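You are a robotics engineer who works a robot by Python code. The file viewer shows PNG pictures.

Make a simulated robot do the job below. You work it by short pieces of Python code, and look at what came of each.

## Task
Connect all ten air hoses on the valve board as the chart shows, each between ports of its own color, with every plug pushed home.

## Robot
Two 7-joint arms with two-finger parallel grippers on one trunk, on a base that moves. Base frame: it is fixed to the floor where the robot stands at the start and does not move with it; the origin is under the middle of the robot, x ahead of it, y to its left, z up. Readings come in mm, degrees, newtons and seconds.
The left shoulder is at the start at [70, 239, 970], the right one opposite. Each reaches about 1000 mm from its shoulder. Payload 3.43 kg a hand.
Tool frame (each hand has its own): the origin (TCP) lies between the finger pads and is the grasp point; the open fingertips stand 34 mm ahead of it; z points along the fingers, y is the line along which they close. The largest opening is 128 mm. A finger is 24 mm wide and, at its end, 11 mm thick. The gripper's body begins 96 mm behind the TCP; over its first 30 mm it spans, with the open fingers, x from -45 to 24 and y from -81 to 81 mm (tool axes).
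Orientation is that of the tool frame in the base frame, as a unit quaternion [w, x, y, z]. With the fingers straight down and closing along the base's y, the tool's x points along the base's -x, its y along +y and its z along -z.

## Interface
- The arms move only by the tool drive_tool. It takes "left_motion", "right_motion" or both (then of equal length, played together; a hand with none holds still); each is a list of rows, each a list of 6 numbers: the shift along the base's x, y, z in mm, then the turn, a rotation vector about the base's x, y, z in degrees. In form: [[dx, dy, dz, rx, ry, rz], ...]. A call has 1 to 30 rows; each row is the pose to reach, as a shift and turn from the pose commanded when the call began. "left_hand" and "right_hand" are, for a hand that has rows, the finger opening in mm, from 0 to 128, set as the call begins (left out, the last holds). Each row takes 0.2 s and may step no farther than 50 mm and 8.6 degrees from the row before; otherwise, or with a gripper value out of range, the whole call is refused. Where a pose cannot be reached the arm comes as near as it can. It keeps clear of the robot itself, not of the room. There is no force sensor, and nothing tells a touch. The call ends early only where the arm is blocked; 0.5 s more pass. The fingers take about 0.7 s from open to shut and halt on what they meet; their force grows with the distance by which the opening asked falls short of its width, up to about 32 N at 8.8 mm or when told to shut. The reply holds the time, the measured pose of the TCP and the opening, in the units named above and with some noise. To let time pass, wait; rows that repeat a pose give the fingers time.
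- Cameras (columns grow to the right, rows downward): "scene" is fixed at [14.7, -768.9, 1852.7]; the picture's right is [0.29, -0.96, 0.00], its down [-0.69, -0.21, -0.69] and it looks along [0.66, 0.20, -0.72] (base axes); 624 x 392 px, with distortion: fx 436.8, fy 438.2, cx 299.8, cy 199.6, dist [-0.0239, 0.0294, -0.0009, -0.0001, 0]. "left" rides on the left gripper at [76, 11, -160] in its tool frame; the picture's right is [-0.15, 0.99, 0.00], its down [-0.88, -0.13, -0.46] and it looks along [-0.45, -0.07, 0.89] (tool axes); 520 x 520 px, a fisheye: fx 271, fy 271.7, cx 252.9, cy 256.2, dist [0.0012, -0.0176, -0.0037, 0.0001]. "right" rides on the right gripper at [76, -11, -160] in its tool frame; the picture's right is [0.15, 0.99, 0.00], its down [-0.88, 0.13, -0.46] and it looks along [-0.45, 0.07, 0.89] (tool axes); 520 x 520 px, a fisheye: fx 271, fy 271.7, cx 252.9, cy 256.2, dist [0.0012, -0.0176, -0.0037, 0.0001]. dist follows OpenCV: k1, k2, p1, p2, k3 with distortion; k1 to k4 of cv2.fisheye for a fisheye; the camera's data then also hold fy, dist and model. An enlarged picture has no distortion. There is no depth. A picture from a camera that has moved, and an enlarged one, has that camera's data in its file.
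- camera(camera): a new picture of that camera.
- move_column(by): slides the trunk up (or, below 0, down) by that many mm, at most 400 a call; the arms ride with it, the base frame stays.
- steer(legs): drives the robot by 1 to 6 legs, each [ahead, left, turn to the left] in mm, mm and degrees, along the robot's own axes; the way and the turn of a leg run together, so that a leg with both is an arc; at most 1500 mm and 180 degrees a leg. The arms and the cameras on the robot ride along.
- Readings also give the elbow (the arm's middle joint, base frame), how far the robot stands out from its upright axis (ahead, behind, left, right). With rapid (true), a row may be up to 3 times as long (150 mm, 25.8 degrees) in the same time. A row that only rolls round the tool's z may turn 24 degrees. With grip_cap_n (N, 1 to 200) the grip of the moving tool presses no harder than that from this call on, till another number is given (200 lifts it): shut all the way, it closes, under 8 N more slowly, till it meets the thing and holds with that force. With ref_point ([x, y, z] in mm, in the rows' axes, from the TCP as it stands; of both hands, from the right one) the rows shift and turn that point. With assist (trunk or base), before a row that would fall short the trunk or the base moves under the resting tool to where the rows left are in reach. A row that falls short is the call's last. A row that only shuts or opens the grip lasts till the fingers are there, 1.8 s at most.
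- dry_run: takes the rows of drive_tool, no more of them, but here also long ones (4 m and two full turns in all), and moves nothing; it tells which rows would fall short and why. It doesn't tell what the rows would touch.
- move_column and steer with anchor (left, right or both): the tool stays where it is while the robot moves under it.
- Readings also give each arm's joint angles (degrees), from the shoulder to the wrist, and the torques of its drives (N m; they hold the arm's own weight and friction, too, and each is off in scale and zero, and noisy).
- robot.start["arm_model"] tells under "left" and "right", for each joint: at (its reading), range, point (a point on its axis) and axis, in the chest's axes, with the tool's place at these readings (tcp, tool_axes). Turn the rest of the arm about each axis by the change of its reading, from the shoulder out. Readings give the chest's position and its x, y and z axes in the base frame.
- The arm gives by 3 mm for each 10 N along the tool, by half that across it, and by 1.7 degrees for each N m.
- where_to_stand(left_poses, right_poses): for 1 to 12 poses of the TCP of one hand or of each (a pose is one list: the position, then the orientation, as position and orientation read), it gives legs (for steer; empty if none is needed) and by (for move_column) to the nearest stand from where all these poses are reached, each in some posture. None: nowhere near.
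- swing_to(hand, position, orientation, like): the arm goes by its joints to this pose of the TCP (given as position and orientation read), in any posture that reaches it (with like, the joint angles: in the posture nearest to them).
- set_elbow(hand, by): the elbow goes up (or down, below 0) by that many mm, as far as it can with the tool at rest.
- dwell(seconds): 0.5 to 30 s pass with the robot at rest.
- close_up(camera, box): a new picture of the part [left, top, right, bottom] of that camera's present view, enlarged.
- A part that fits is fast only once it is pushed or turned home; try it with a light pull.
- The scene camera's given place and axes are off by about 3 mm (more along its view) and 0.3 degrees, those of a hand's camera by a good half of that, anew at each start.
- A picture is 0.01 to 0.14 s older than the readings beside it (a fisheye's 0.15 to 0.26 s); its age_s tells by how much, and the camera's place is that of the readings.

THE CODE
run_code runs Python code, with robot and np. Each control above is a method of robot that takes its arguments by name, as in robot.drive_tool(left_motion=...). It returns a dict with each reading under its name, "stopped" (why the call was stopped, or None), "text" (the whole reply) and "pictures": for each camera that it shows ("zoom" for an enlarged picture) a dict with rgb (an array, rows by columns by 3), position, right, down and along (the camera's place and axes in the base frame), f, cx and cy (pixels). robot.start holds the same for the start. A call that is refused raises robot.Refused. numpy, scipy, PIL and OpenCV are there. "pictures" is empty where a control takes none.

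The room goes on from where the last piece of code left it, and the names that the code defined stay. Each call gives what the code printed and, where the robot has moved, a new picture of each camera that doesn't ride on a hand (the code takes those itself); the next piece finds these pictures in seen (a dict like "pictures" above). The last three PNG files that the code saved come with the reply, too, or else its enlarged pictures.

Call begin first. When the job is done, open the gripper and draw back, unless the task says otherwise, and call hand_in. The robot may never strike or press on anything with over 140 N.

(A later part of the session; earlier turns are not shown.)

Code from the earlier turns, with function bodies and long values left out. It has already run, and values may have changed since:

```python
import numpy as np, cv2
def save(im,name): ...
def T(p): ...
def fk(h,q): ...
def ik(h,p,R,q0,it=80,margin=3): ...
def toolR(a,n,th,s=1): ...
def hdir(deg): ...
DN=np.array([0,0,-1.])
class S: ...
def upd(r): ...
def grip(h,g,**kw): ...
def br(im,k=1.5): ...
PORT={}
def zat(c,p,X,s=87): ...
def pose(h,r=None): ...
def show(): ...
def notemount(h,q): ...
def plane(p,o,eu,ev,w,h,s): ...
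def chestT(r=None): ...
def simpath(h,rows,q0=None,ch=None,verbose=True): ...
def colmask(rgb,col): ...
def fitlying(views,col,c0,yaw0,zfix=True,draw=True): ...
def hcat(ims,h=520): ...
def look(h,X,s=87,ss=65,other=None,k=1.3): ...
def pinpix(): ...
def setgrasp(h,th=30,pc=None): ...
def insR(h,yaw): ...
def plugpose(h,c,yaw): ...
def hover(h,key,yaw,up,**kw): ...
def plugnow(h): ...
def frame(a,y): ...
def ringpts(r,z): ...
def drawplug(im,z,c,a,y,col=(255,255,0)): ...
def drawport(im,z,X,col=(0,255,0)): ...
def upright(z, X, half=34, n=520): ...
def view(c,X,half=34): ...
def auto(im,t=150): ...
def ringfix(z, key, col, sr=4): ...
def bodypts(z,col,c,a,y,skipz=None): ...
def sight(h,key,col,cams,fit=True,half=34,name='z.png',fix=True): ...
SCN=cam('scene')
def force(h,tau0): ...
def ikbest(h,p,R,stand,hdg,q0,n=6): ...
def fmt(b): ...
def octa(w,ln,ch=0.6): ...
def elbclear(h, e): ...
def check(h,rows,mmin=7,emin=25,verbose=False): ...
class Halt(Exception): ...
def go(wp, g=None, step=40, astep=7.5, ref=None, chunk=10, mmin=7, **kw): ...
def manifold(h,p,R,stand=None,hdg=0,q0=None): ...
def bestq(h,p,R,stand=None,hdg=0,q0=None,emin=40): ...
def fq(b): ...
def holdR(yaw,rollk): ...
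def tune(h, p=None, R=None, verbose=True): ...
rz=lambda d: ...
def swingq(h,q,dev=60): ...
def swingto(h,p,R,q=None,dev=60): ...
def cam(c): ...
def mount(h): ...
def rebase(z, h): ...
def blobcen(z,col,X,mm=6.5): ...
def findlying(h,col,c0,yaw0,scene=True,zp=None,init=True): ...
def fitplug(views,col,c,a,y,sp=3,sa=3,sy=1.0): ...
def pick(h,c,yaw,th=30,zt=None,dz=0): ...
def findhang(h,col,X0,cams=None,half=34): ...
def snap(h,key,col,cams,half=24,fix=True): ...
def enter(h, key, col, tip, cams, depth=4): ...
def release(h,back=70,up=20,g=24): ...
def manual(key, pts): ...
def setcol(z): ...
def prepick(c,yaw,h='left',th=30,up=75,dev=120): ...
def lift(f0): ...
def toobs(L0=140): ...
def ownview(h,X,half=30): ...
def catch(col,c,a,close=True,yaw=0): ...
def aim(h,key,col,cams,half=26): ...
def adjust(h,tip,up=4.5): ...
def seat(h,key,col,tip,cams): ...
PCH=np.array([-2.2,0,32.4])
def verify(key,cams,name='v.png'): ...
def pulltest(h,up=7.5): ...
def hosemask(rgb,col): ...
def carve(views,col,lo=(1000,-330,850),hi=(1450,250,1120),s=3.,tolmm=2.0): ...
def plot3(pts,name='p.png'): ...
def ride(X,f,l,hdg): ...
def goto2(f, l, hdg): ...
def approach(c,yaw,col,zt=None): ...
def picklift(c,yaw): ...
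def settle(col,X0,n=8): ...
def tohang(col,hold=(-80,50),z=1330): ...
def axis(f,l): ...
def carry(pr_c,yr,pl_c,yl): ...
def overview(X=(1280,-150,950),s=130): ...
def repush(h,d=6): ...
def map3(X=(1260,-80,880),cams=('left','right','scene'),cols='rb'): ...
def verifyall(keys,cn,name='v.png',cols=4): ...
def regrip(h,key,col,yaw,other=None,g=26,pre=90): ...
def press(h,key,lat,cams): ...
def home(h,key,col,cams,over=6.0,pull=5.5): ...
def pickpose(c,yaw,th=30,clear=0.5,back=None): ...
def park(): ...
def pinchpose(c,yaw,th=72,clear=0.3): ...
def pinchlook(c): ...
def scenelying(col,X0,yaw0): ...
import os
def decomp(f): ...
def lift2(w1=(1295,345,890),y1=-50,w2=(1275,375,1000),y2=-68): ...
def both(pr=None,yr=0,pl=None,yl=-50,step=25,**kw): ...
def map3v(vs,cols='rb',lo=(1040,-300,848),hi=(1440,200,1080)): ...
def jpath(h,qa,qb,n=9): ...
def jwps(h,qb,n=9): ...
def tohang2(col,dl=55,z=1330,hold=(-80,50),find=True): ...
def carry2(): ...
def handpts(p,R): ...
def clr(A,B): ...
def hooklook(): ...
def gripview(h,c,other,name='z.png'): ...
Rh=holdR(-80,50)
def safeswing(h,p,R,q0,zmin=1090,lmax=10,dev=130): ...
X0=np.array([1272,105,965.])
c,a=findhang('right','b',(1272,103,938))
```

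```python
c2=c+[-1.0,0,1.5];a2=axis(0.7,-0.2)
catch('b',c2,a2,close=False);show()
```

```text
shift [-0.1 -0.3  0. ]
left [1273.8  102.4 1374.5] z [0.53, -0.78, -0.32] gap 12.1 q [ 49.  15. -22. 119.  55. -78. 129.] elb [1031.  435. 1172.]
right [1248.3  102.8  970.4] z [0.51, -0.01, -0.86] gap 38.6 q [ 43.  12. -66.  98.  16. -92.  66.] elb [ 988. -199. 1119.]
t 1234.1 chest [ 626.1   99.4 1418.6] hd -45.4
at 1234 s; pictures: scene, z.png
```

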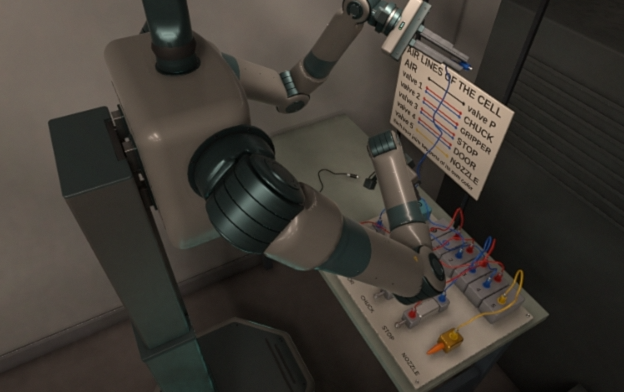

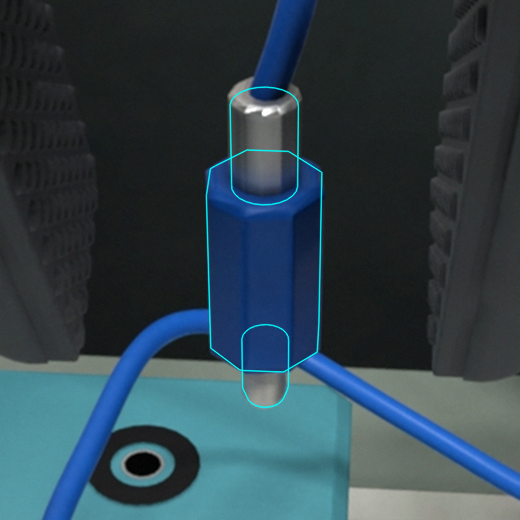

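```python
print('gap',grip('right',0));setgrasp('right',30,PCH)
cc,aa,yy=plugnow('right');v=ownview('right',cc);im=auto(v['rgb']);drawplug(im,v,cc,aa,yy,(0,255,255));save(im,'e.png')
assert 11<S.r['right_finger_gap']<13
p,R=pose('right')
go({'left':[((1265,230,1250),holdR(-80,50))],'right':[(p+[8,-30,35],R)]},step=20)
go({'left':[plugpose('left',[1255,250,1060],-50)],'right':[plugpose('right',[1285,30,1000],0)]},ref=dict(S.pc),step=25);show()
overview((1280,-20,900),110)
```

```text
gap 12.2
left [1241.3  266.6 1089. ] z [0.32, -0.38, -0.87] gap 12.0 q [ 44.  40. -45. 113.  59. -81.   4.] elb [ 950.  593. 1188.]
right [1266.9   30.3 1025.7] z [0.5, -0.0, -0.86] gap 12.2 q [ 46.  20. -61. 106.  24. -95.  62.] elb [ 998. -264. 1144.]
t 1241.6 chest [ 626.9  100.9 1419.7] hd -45.4
at 1242 s; pictures: scene, e.png, s.png
```

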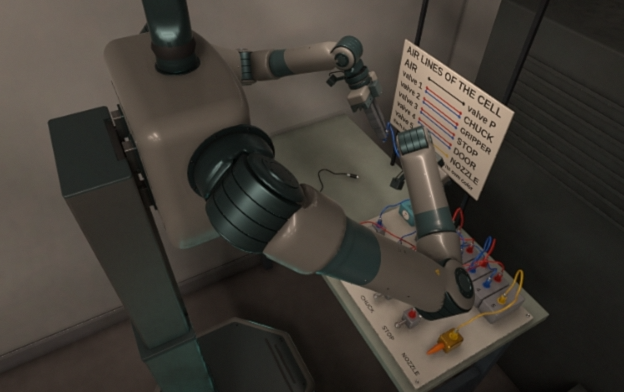

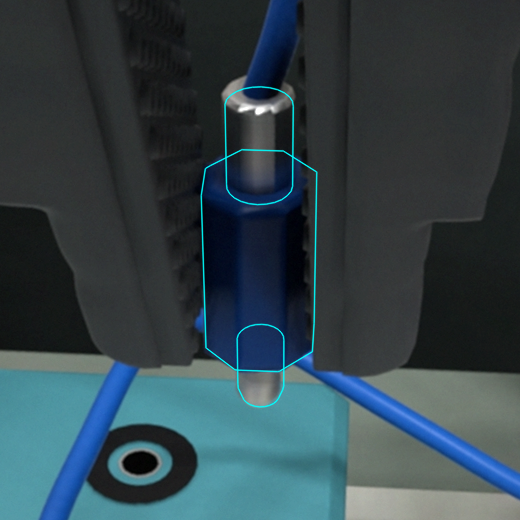

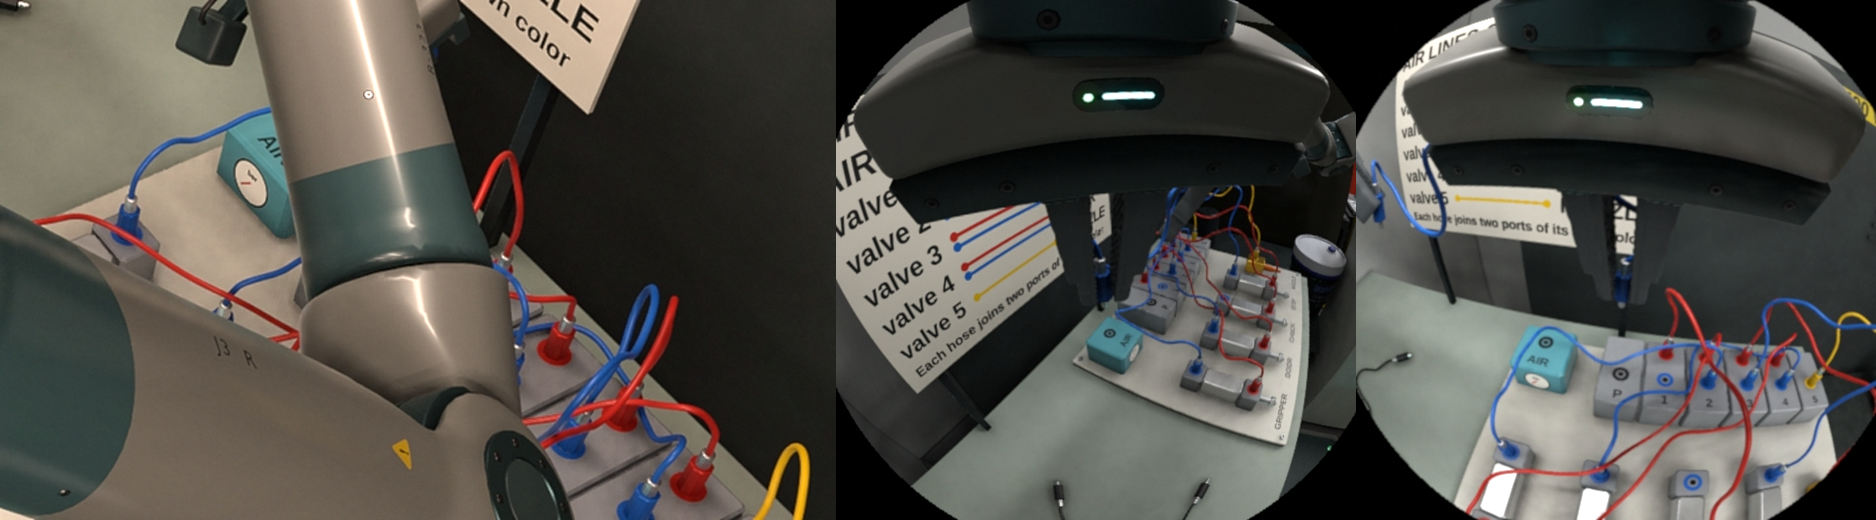

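```python
X=PORT['1b']
both([1285,15,930],0,[1290,215,1020],-45,step=20)
both([1296,-27,918],0,[1295,195,1005],-45,step=12)
both([1303,-28,885],0,step=10);both(X+[-1,0,22+8],0,step=6)
aim('right','1b','b',['right','left']);os.replace('z.png','e.png');overview((1280,-20,900),110);show()
```

```text
right ring 0.6 hole px [270. 388.]
left ring 0.78 hole px [251. 390.]
cmd tip [-1.1  0.1  8.2]
left [1281.2  209.  1032.9] z [0.35, -0.35, -0.87] gap 12.0 q [ 43.  31. -49. 103.  49. -78.   7.] elb [ 972.  532. 1157.]
right [1289.7  -29.8  900.1] z [0.5, 0.0, -0.86] gap 12.1 q [ 39.  24. -63.  92.  20. -75.  58.] elb [ 955. -294. 1117.]
t 1247.2 chest [ 626.9   99.5 1420.2] hd -45.4
at 1247 s; pictures: scene, e.png, s.png
```

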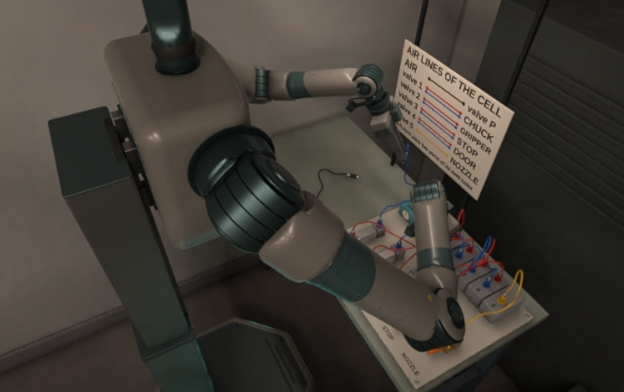

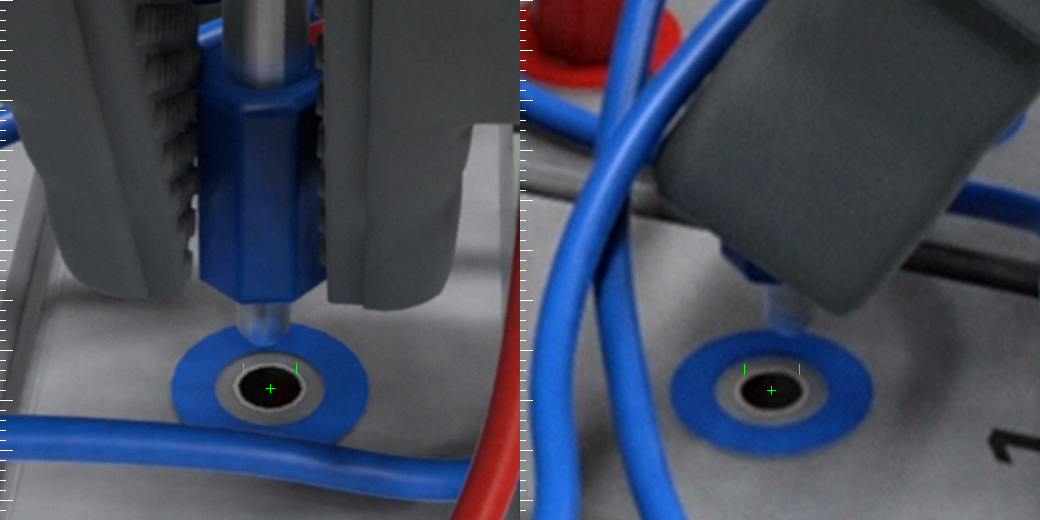

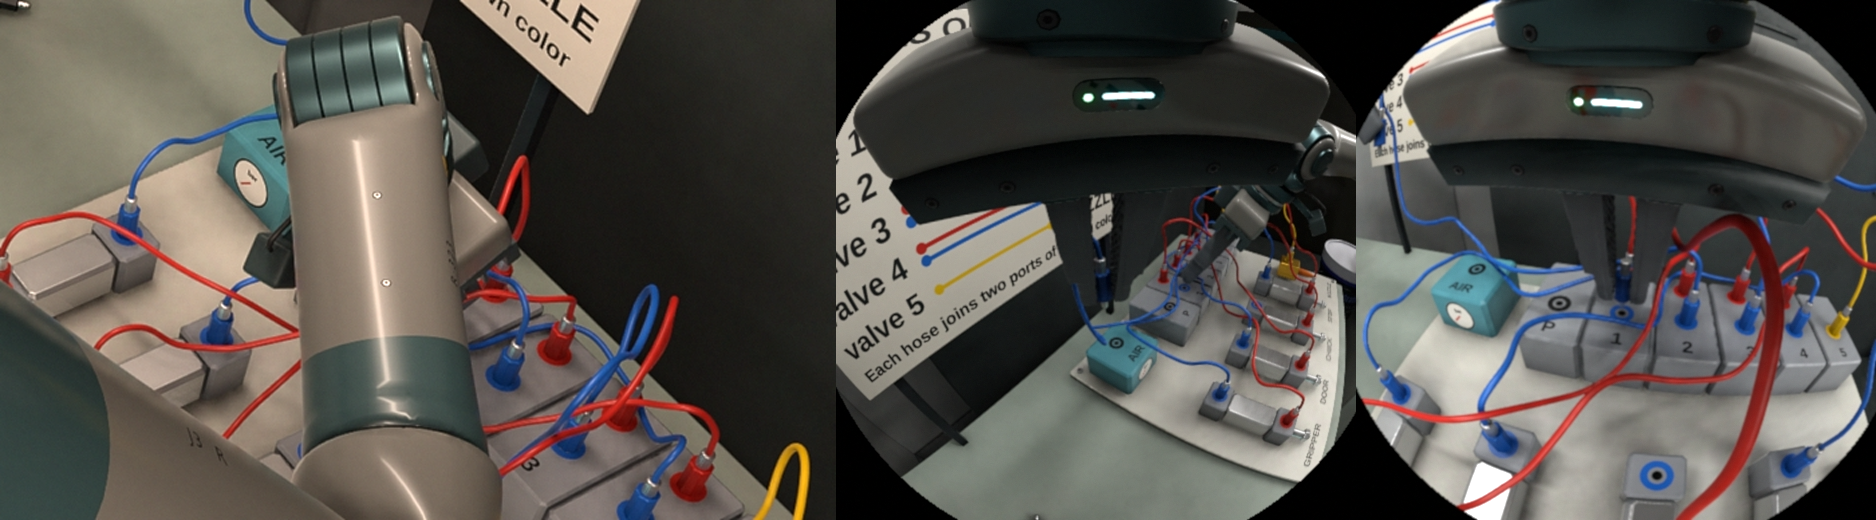

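```python
tip=manual('1b',[(263,347,270,388),(788,336,772,391)])
adjust('right',tip,4.2);aim('right','1b','b',['right','left'])
```

```text
tip [-2.   0.6  8.5] [0.09, 0.09]
right ring 0.54 hole px [264. 391.]
left ring 0.77 hole px [250. 390.]
cmd tip [ 0.9 -0.5  3.9]
at 1248 s; pictures: scene, z.png
```

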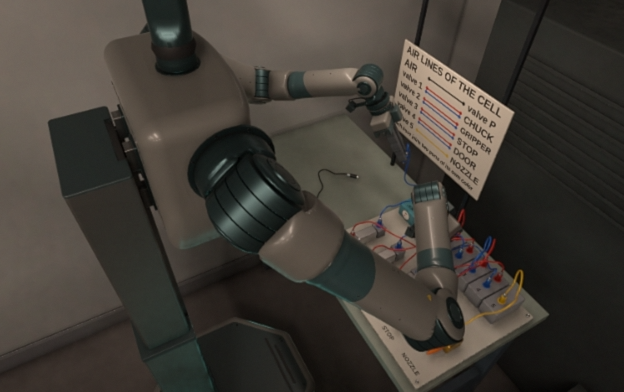

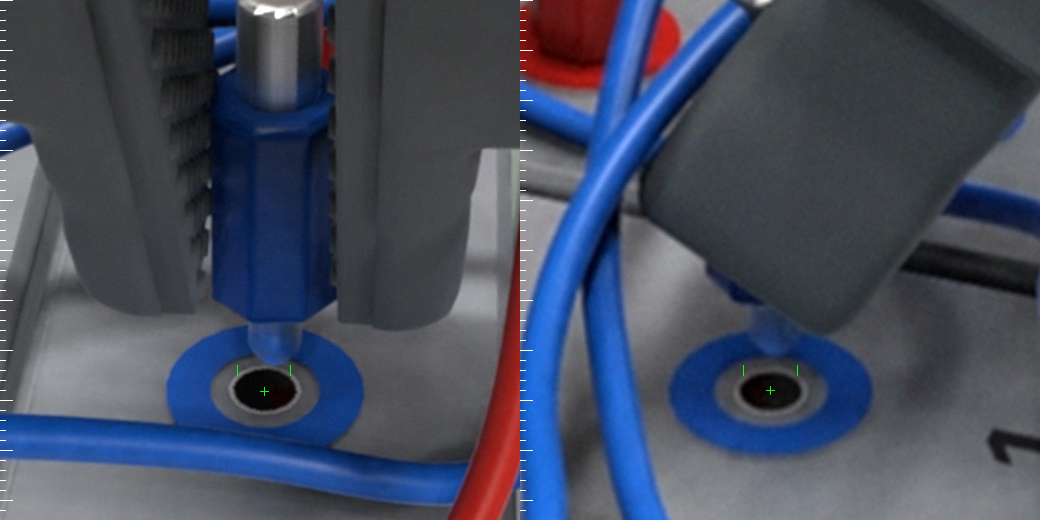

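```python
tip=manual('1b',[(274,366,265,390),(773,356,771,390)])
seat('right','1b','b',tip,['right','left'])
```

```text
tip [ 0.1 -0.9  4.3] [0.04, 0.04]
enter: meas-cmd [0.3 0.1 2.9] force [-1.1  0.7 -2.3]
push: meas-cmd [ 0.3 -0.5  8.1] force [  3.7   3.  -15.8] gap 12.1
pull: moved [-1.1 -0.4  1.3] force [ 0.1 -0.6  7.8]
push2: moved [-1.7 -0.3  0.9] force [  4.3   2.1 -13.2]
face in tool [ 4.6  0.3 44.9] expected [ 3.8  0.  42.8]
at 1254 s; pictures: scene, e.png, z.png
```

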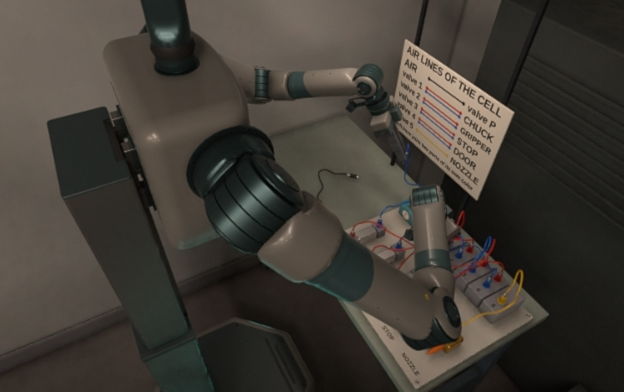

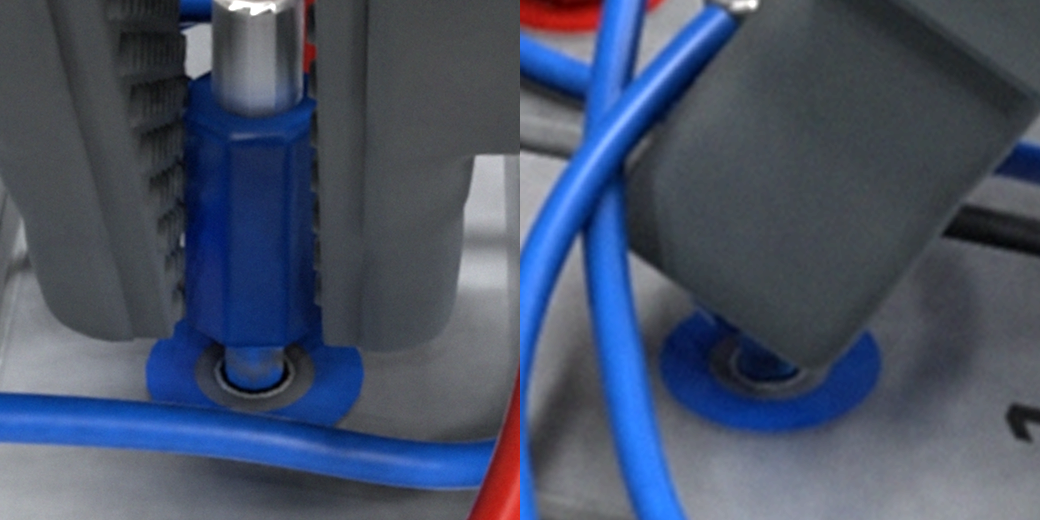

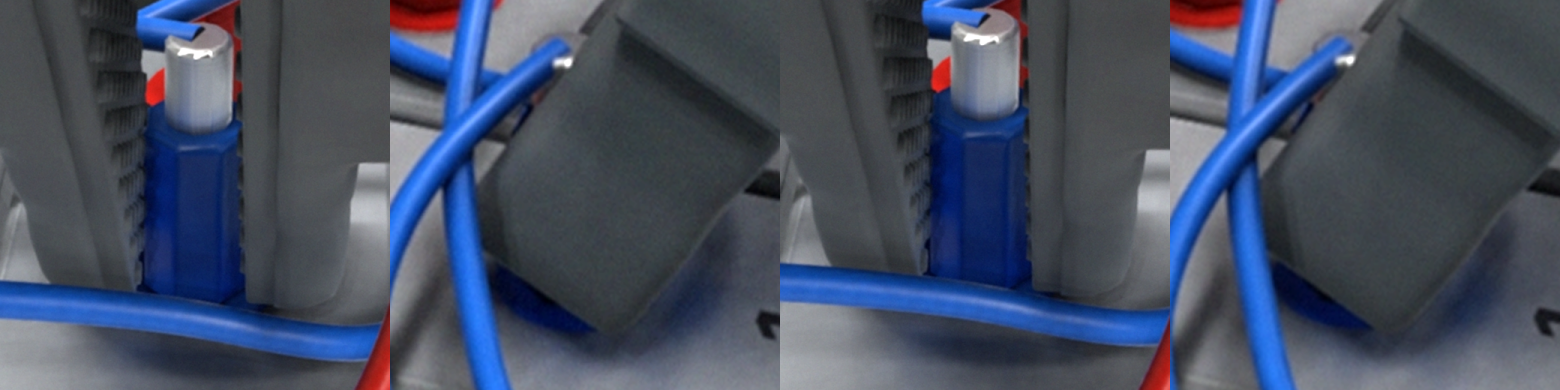

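```python
release('right',back=60,up=40,g=24)
verifyall(['1b','1r','2b','2r'],'left','w.png')
go({'right':[([1215,-40,1080],toolR(DN,hdir(5),42))]})
go({'right':[([1130,-220,1100],toolR(DN,hdir(42),45))]},g={'right':100},mmin=5)
X=np.array([1300,40,900.])
save(hcat([auto(view(cn,X,110)['rgb']) for cn in ('right','left')]+[br(zat('scene',SCN,X,100)['rgb'],1.3)]),'s.png');show()
```

```text
left [1281.6  208.2 1031.6] z [0.35, -0.35, -0.87] gap 12.0 q [ 43.  31. -49. 102.  49. -78.   6.] elb [ 972.  535. 1158.]
right [1134.  -223.2 1100.7] z [0.53, 0.47, -0.71] gap 99.8 q [ 38.  80. -60. 128.  62. -34.  11.] elb [ 764. -557. 1348.]
t 1260.3 chest [ 626.8   98.7 1419. ] hd -45.4
at 1260 s; pictures: scene, w.png, s.png
```

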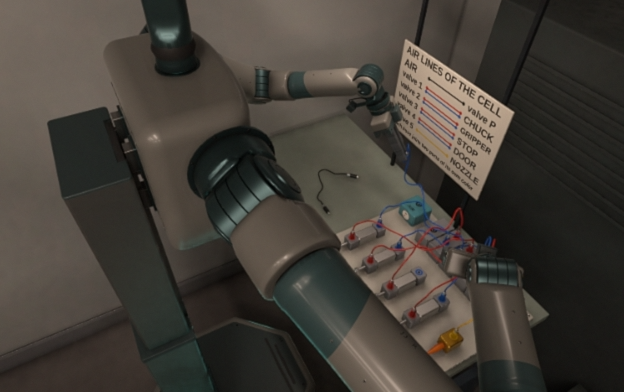

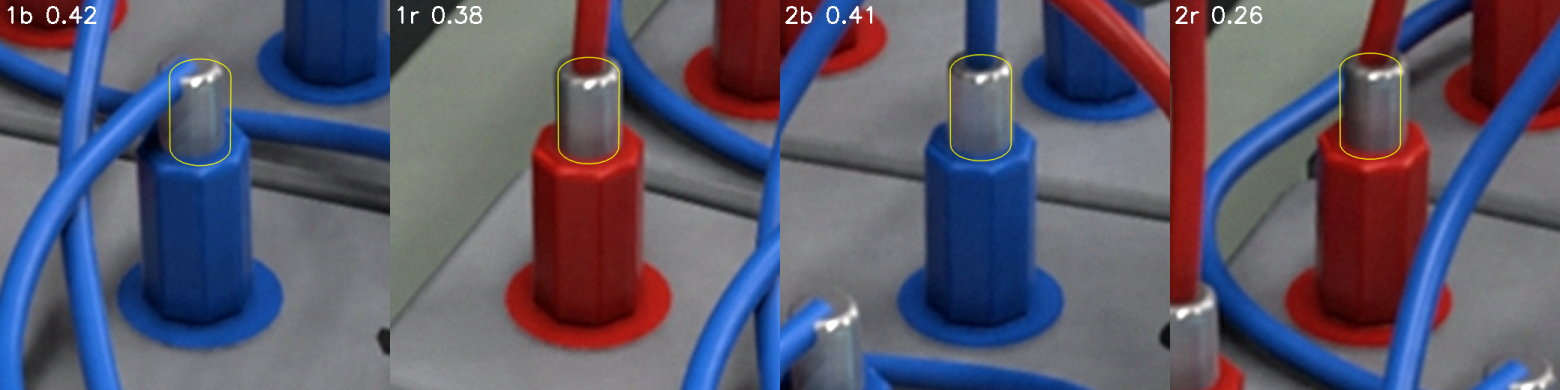

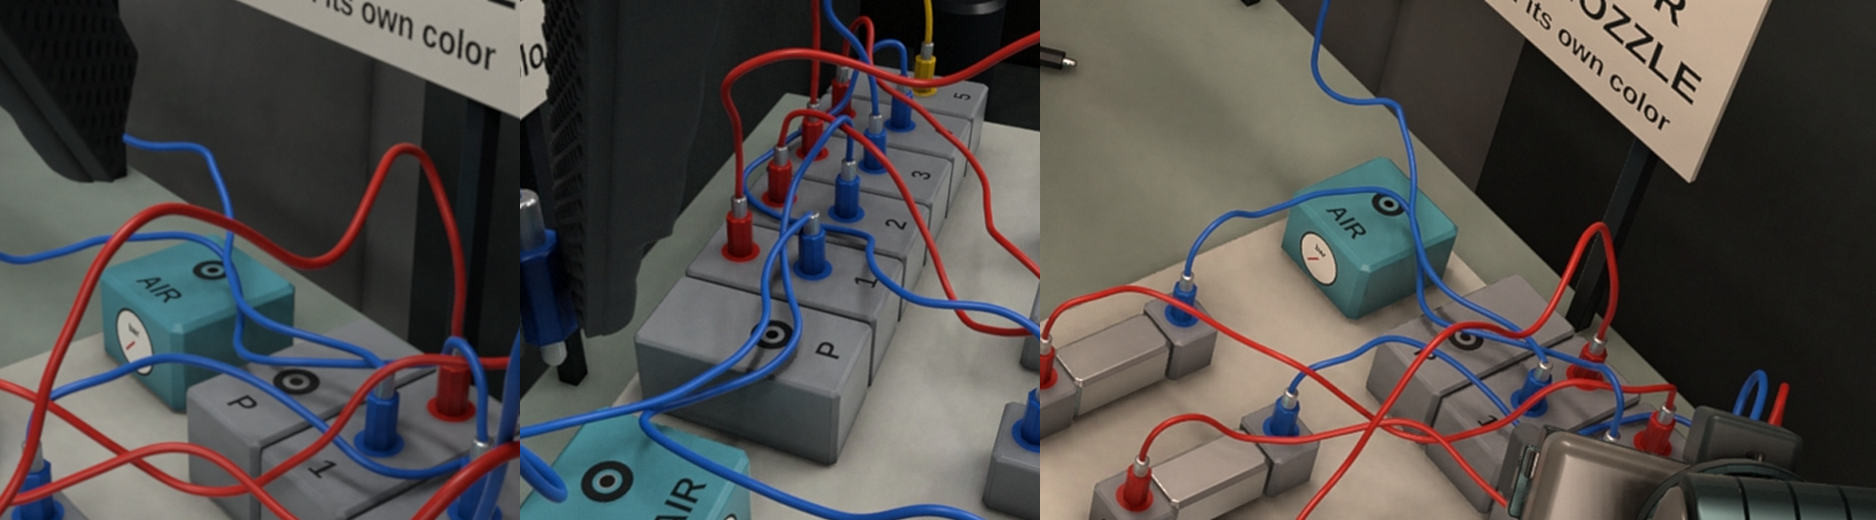

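```python
go({'right':[([1100,-300,1100],toolR(DN,hdir(50),45))]},mmin=5)
go({'left':[plugpose('left',[1290,130,1110],-50),plugpose('left',[1295,60,1170],-50)]},ref=dict(S.pc),step=15,mmin=5)
X=PORT['1b']+[0,0,45]
save(hcat([auto(view(cn,X,45)['rgb']) for cn in ('right','left','scene')]),'z.png');overview((1290,20,1000),150);show()
```

```text
left [1282.1   76.1 1197.5] z [0.32, -0.38, -0.87] gap 12.0 q [ 61.  16. -50. 102.  55. -94.  16.] elb [1069.  429. 1231.]
right [1099.6 -302.9 1099.4] z [0.46, 0.54, -0.71] gap 99.8 q [ 36.  90. -62. 121. 103. -26. -37.] elb [ 712. -568. 1409.]
t 1266.6 chest [ 625.    97.5 1419.2] hd -45.4
at 1267 s; pictures: scene, z.png, s.png
```

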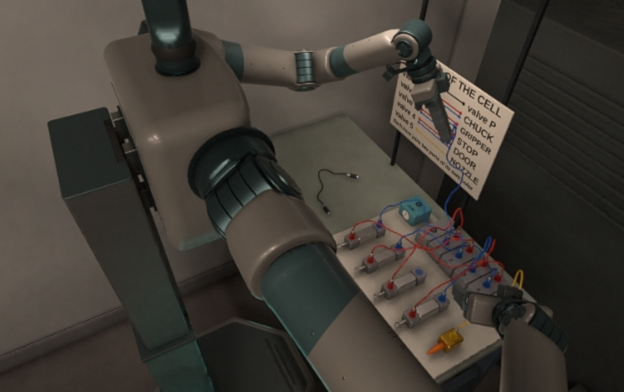

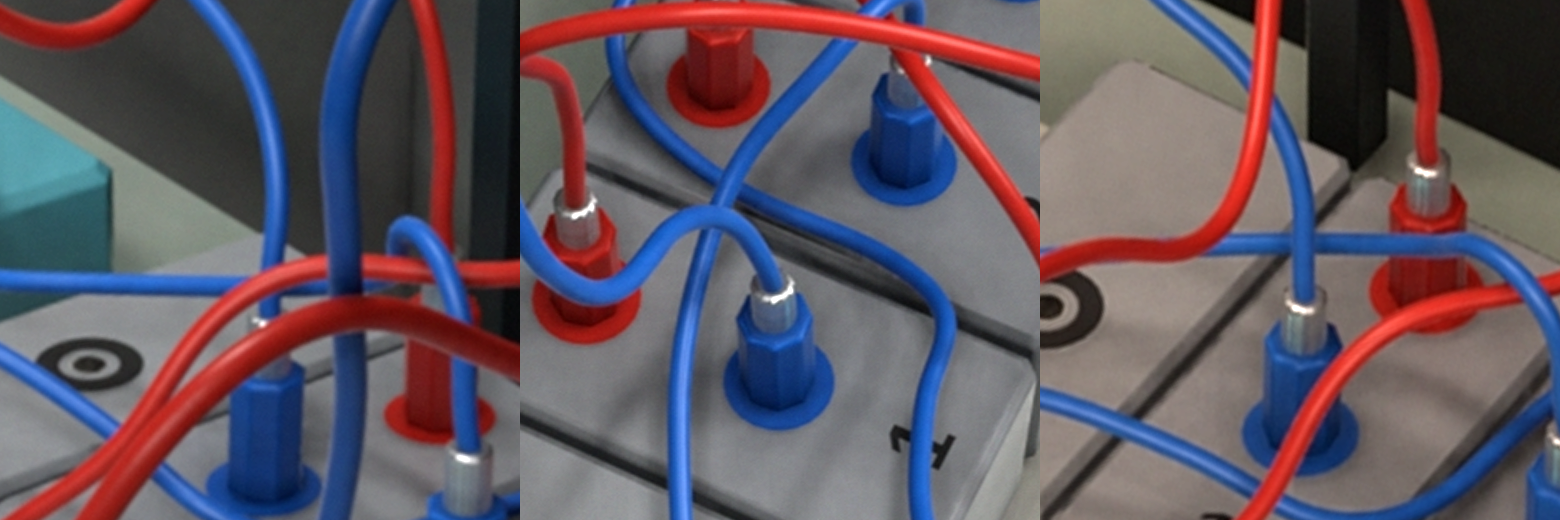

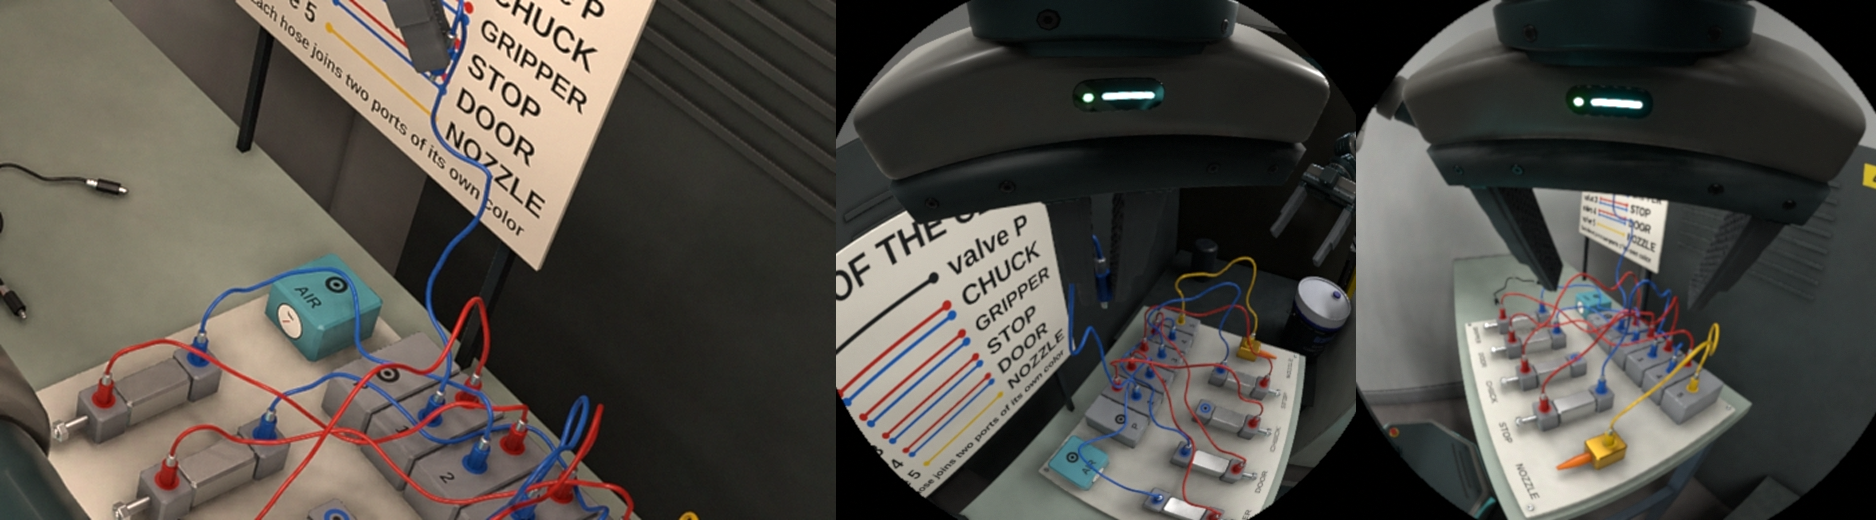

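```python
go({'right':[([1030,-270,1050],toolR(DN,hdir(52),48)),([1025,-280,975],toolR(DN,hdir(54),48))]},mmin=5)
X=PORT['Cb']
go({'left':[plugpose('left',[1270,-50,1140],-55),plugpose('left',[1215,-25,1040],-55)]},ref=dict(S.pc),step=15,mmin=5)
s1=zat('scene',SCN,(1260,-20,950),120)
go({'left':[plugpose('left',[1182,-12,940],-55),plugpose('left',[1182,-62,908],-55),plugpose('left',X+[0,0,22+8],-55)]},ref=dict(S.pc),step=12)
aim('left','Cb','b',['left','right']);os.replace('z.png','e.png');save(br(s1['rgb'],1.3),'b.png');overview((1220,-40,900),120);show()
```

```text
left ring 0.71 hole px [254. 383.]
right ring 0.69 hole px [262. 423.]
cmd tip [0.3 0.  8. ]
left [1172.4  -52.8  886.3] z [0.28, -0.41, -0.87] gap 12.0 q [ 36.   6. -68.  88.  29. -67.  14.] elb [ 957.  351. 1082.]
right [1027.4 -278.7  976. ] z [0.44, 0.6, -0.67] gap 99.8 q [ 21.  85. -70. 117. 129.  -9. -79.] elb [ 719. -566. 1361.]
t 1278.8 chest [ 624.4   95.5 1418.7] hd -45.4
at 1279 s; pictures: scene, e.png, b.png, s.png
```

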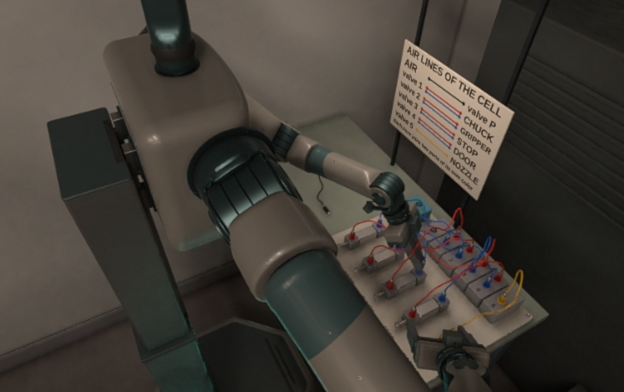

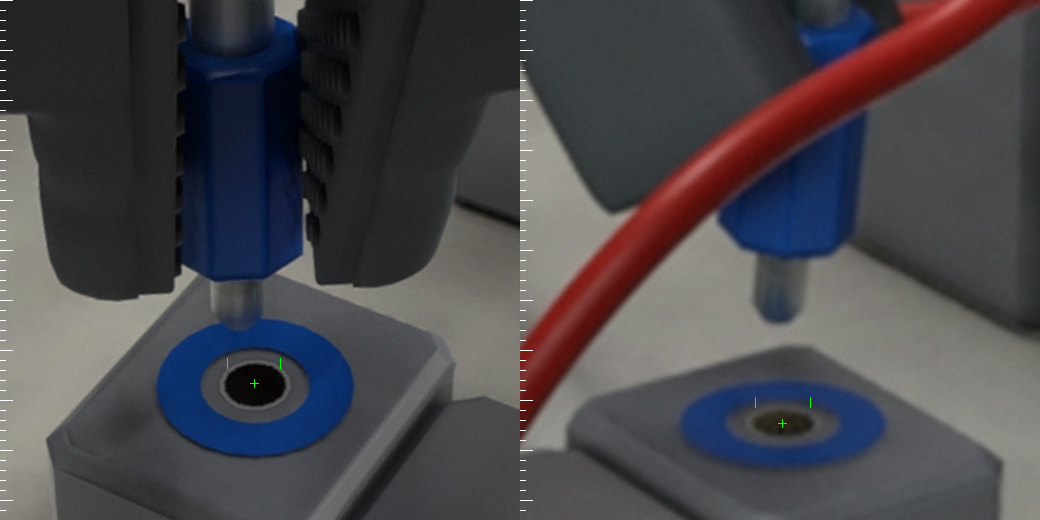

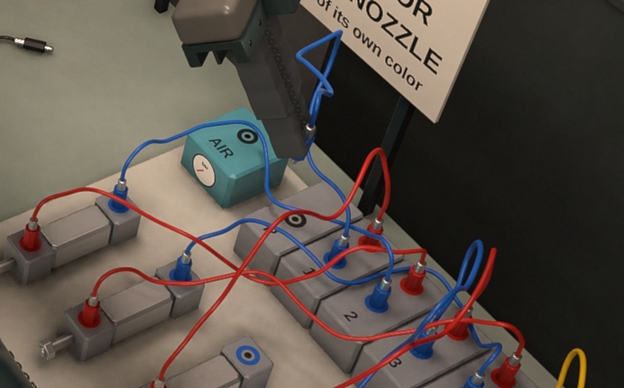

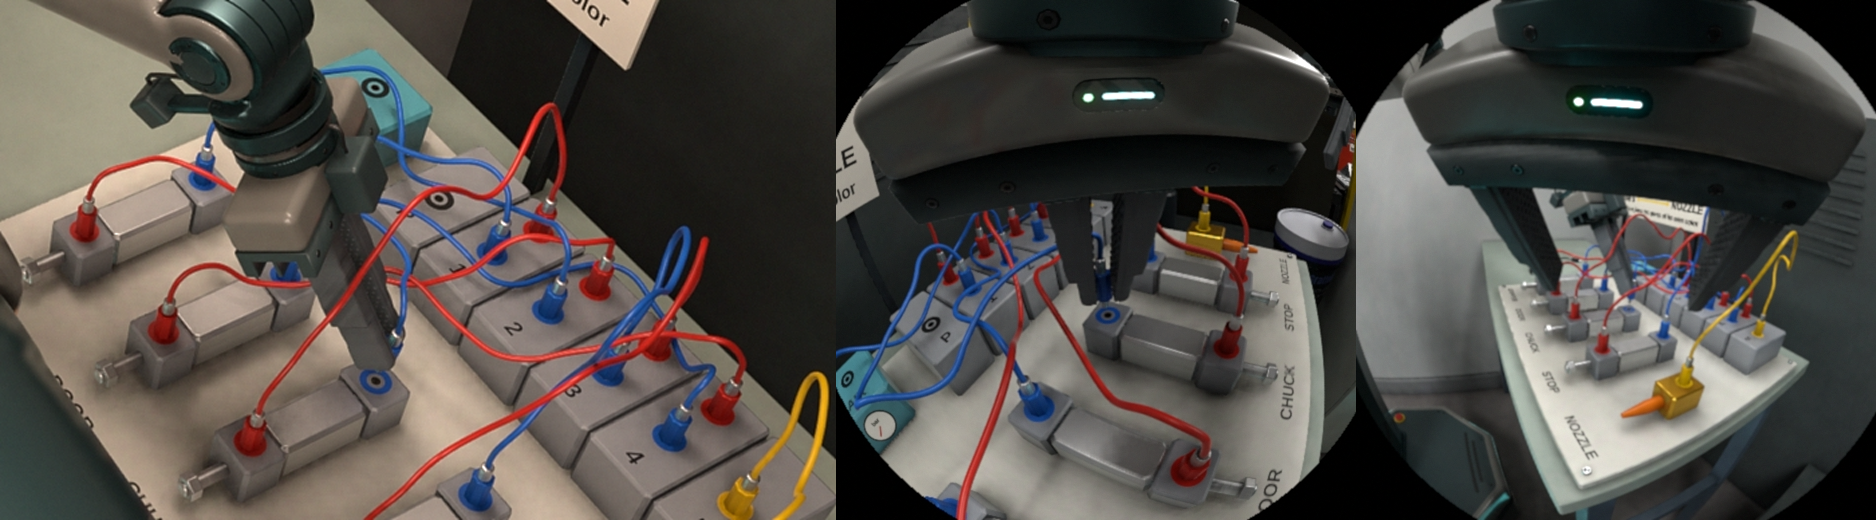

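```python
tip=manual('Cb',[(236,330,255,384),(778,323,783,424)])
p,R=pose('left');tp=PORT['Cb']+tip;tt_=R.T@(tp-p);print('tip in tool',tt_)
th=35.5;t=np.radians(th);setgrasp('left',th,tt_-22*np.array([np.sin(t),0,np.cos(t)]))
go({'left':[plugpose('left',PORT['Cb']+[0,0,22+6],-55)]},ref=dict(S.pc),step=3,astep=2,fz=False)
aim('left','Cb','b',['left','right'])
```

```text
tip [ 0.9  2.4 10.2] [0.16, 0.16]
tip in tool [ 8.3  1.9 50.2]
left ring 0.78 hole px [250. 396.]
right ring 0.68 hole px [263. 423.]
cmd tip [0. 0. 6.]
at 1280 s; pictures: scene, z.png
```

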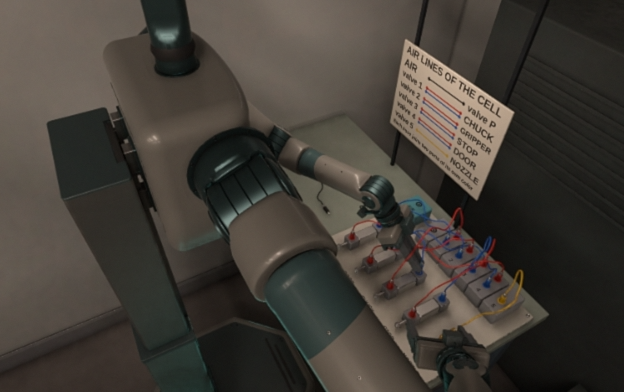

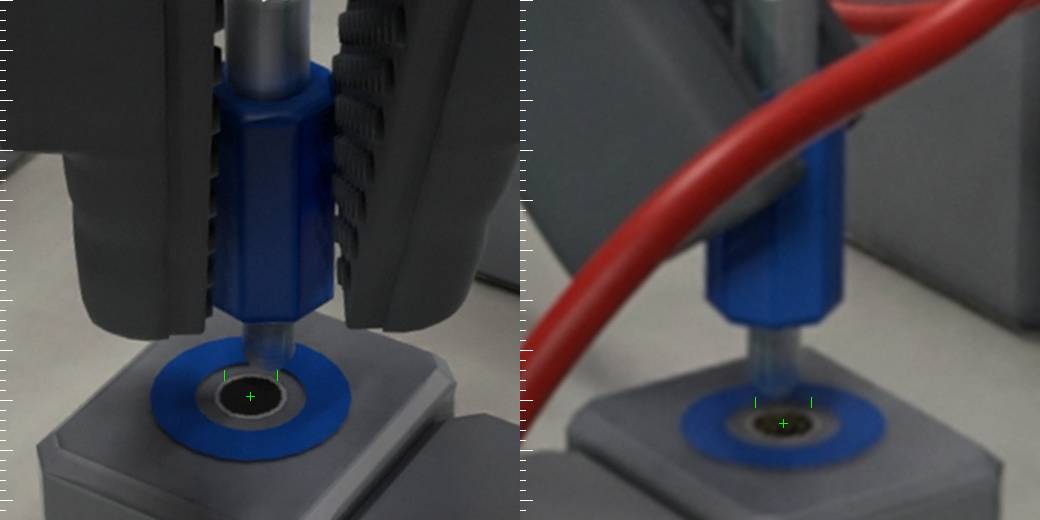

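```python
tip=manual('Cb',[(268,372,251,397),(773,396,783,424)])
adjust('left',tip*[0.85,0.85,1],3.8);aim('left','Cb','b',['left','right'])
```

```text
tip [-1.7 -0.7  4.1] [0.04, 0.04]
left ring 0.66 hole px [243. 403.]
right ring 0.67 hole px [262. 422.]
cmd tip [1.4 0.6 5.7]
at 1281 s; pictures: scene, z.png
```

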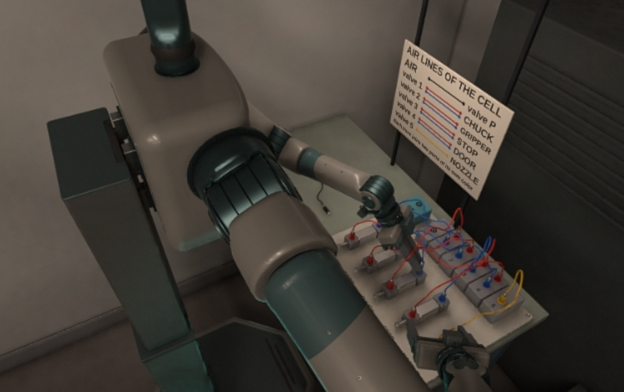

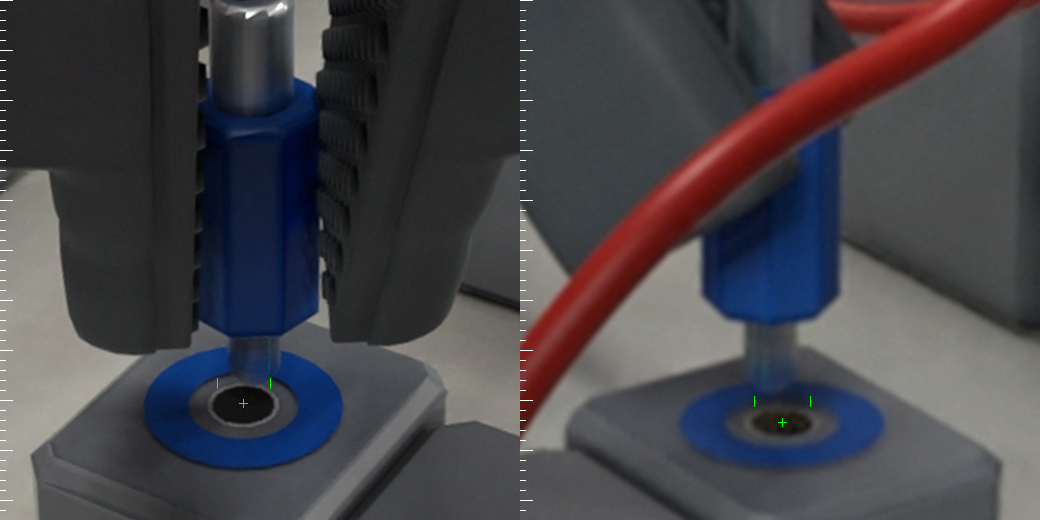

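```python
tip=manual('Cb',[(254,386,244,405),(770,393,782,423)])
adjust('left',tip,3.6);aim('left','Cb','b',['left','right'])
```

```text
tip [-1.3  0.2  3.8] [0.04, 0.04]
left ring 0.81 hole px [249. 387.]
right ring 0.65 hole px [263. 422.]
cmd tip [2.8 0.4 5.5]
at 1281 s; pictures: scene, z.png
```

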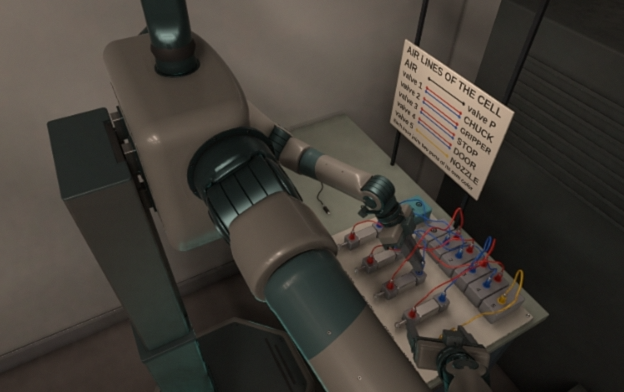

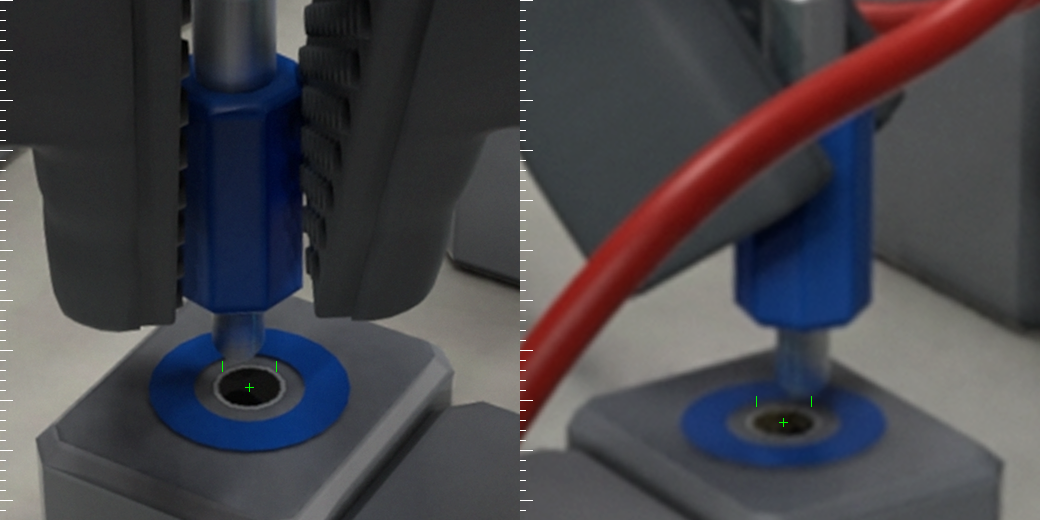

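```python
tip=manual('Cb',[(238,362,250,388),(802,398,783,423)])
adjust('left',tip*[0.75,0.75,1],3.3);upd(robot.dwell(seconds=0.7));aim('left','Cb','b',['left','right'])
```

```text
tip [ 1.8 -0.7  2.8] [0.02, 0.02]
left ring 0.8 hole px [249. 386.]
right ring 0.65 hole px [262. 422.]
cmd tip [1.4 0.9 6. ]
at 1283 s; pictures: scene, z.png
```

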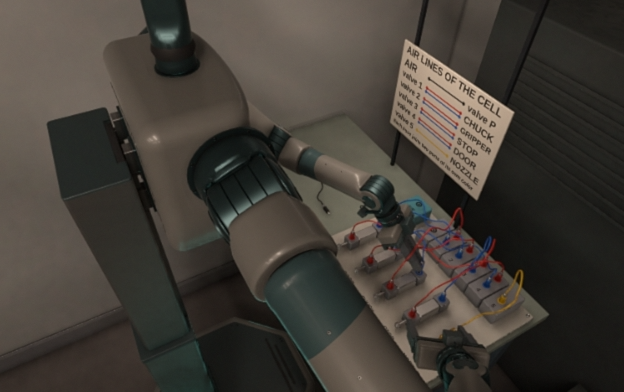

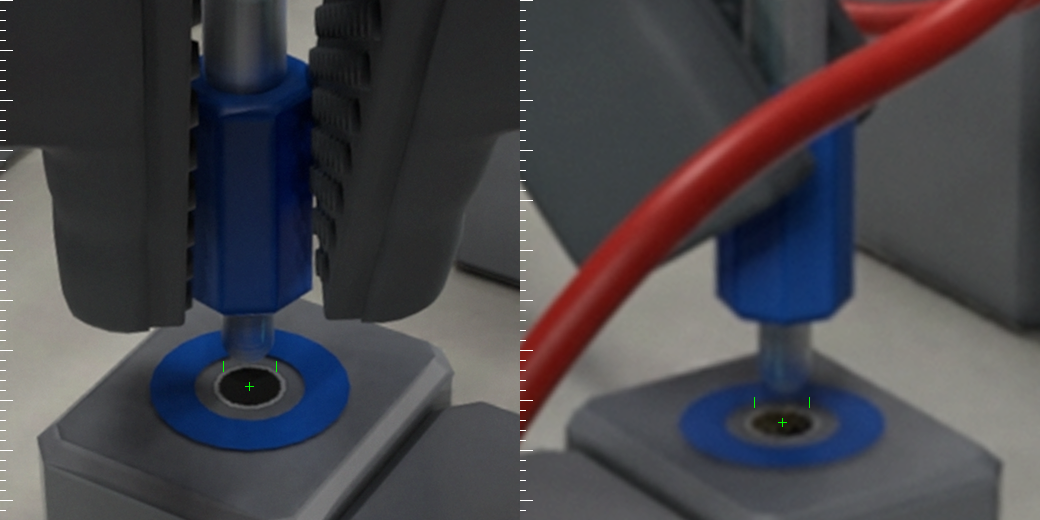

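```python
tip=manual('Cb',[(248,363,250,387),(785,394,782,423)])
seat('left','Cb','b',tip,['left','right'])
```

```text
tip [ 0.3 -0.2  3.5] [0.05, 0.05]
enter: meas-cmd [0.1 0.1 1.3] force [-0.7  2.  -2.4]
push: meas-cmd [0.1 1.1 7.3] force [  3.2  -2.8 -15.6] gap 12.0
pull: moved [ 0.1 -0.6  0.4] force [-4.5  4.6  9.5]
push2: moved [-0.1 -0.   0. ] force [  1.1  -0.7 -13.5]
face in tool [ 4.  -0.2 45.4] expected [ 2.5  1.9 42. ]
at 1289 s; pictures: scene, e.png, z.png
```

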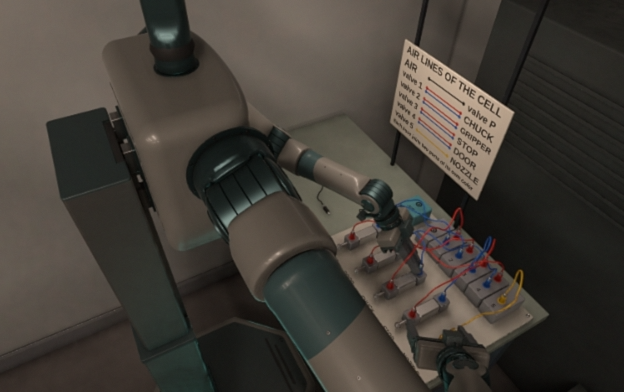

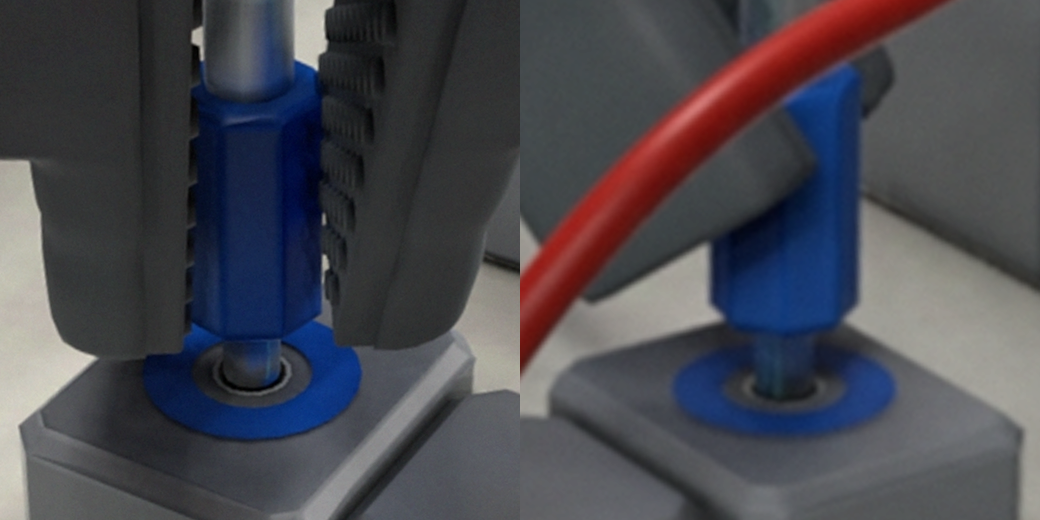

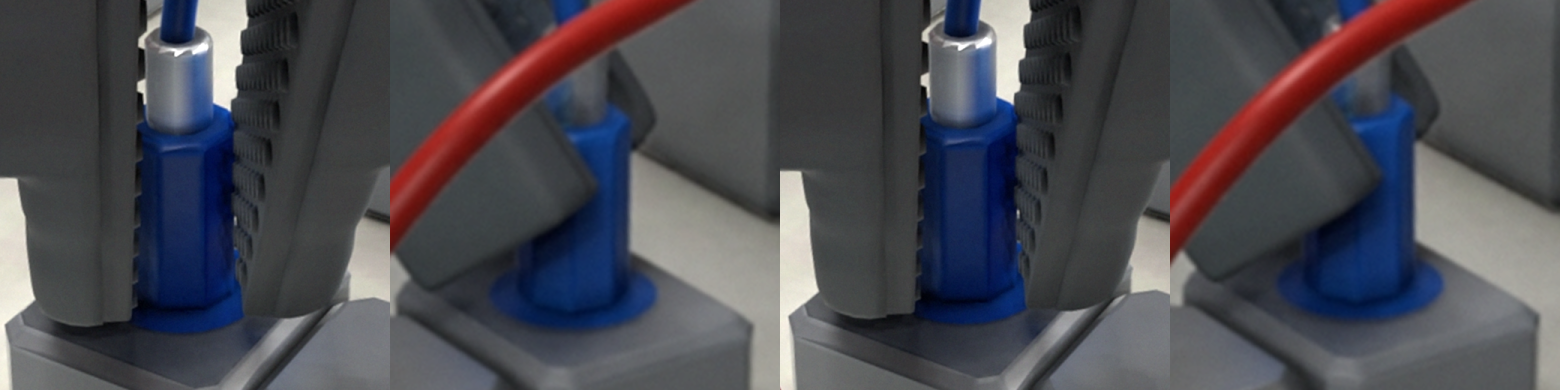

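```python
release('left',back=85,up=15,g=22)
verifyall(['Cb','Cr','Db','Dr'],'right')
overview((1240,0,900),120);show()
```

```text
left [1138.9   -8.3  950.4] z [0.33, -0.48, -0.81] gap 21.9 q [ 34.  15. -66. 107.  27. -72.  18.] elb [ 941.  418. 1076.]
right [1028.8 -279.1  974.7] z [0.44, 0.6, -0.67] gap 99.8 q [ 20.  85. -70. 117. 129.  -9. -79.] elb [ 718. -564. 1361.]
t 1292.1 chest [ 625.5   96.4 1419.4] hd -45.4
at 1292 s; pictures: scene, v.png, s.png
```

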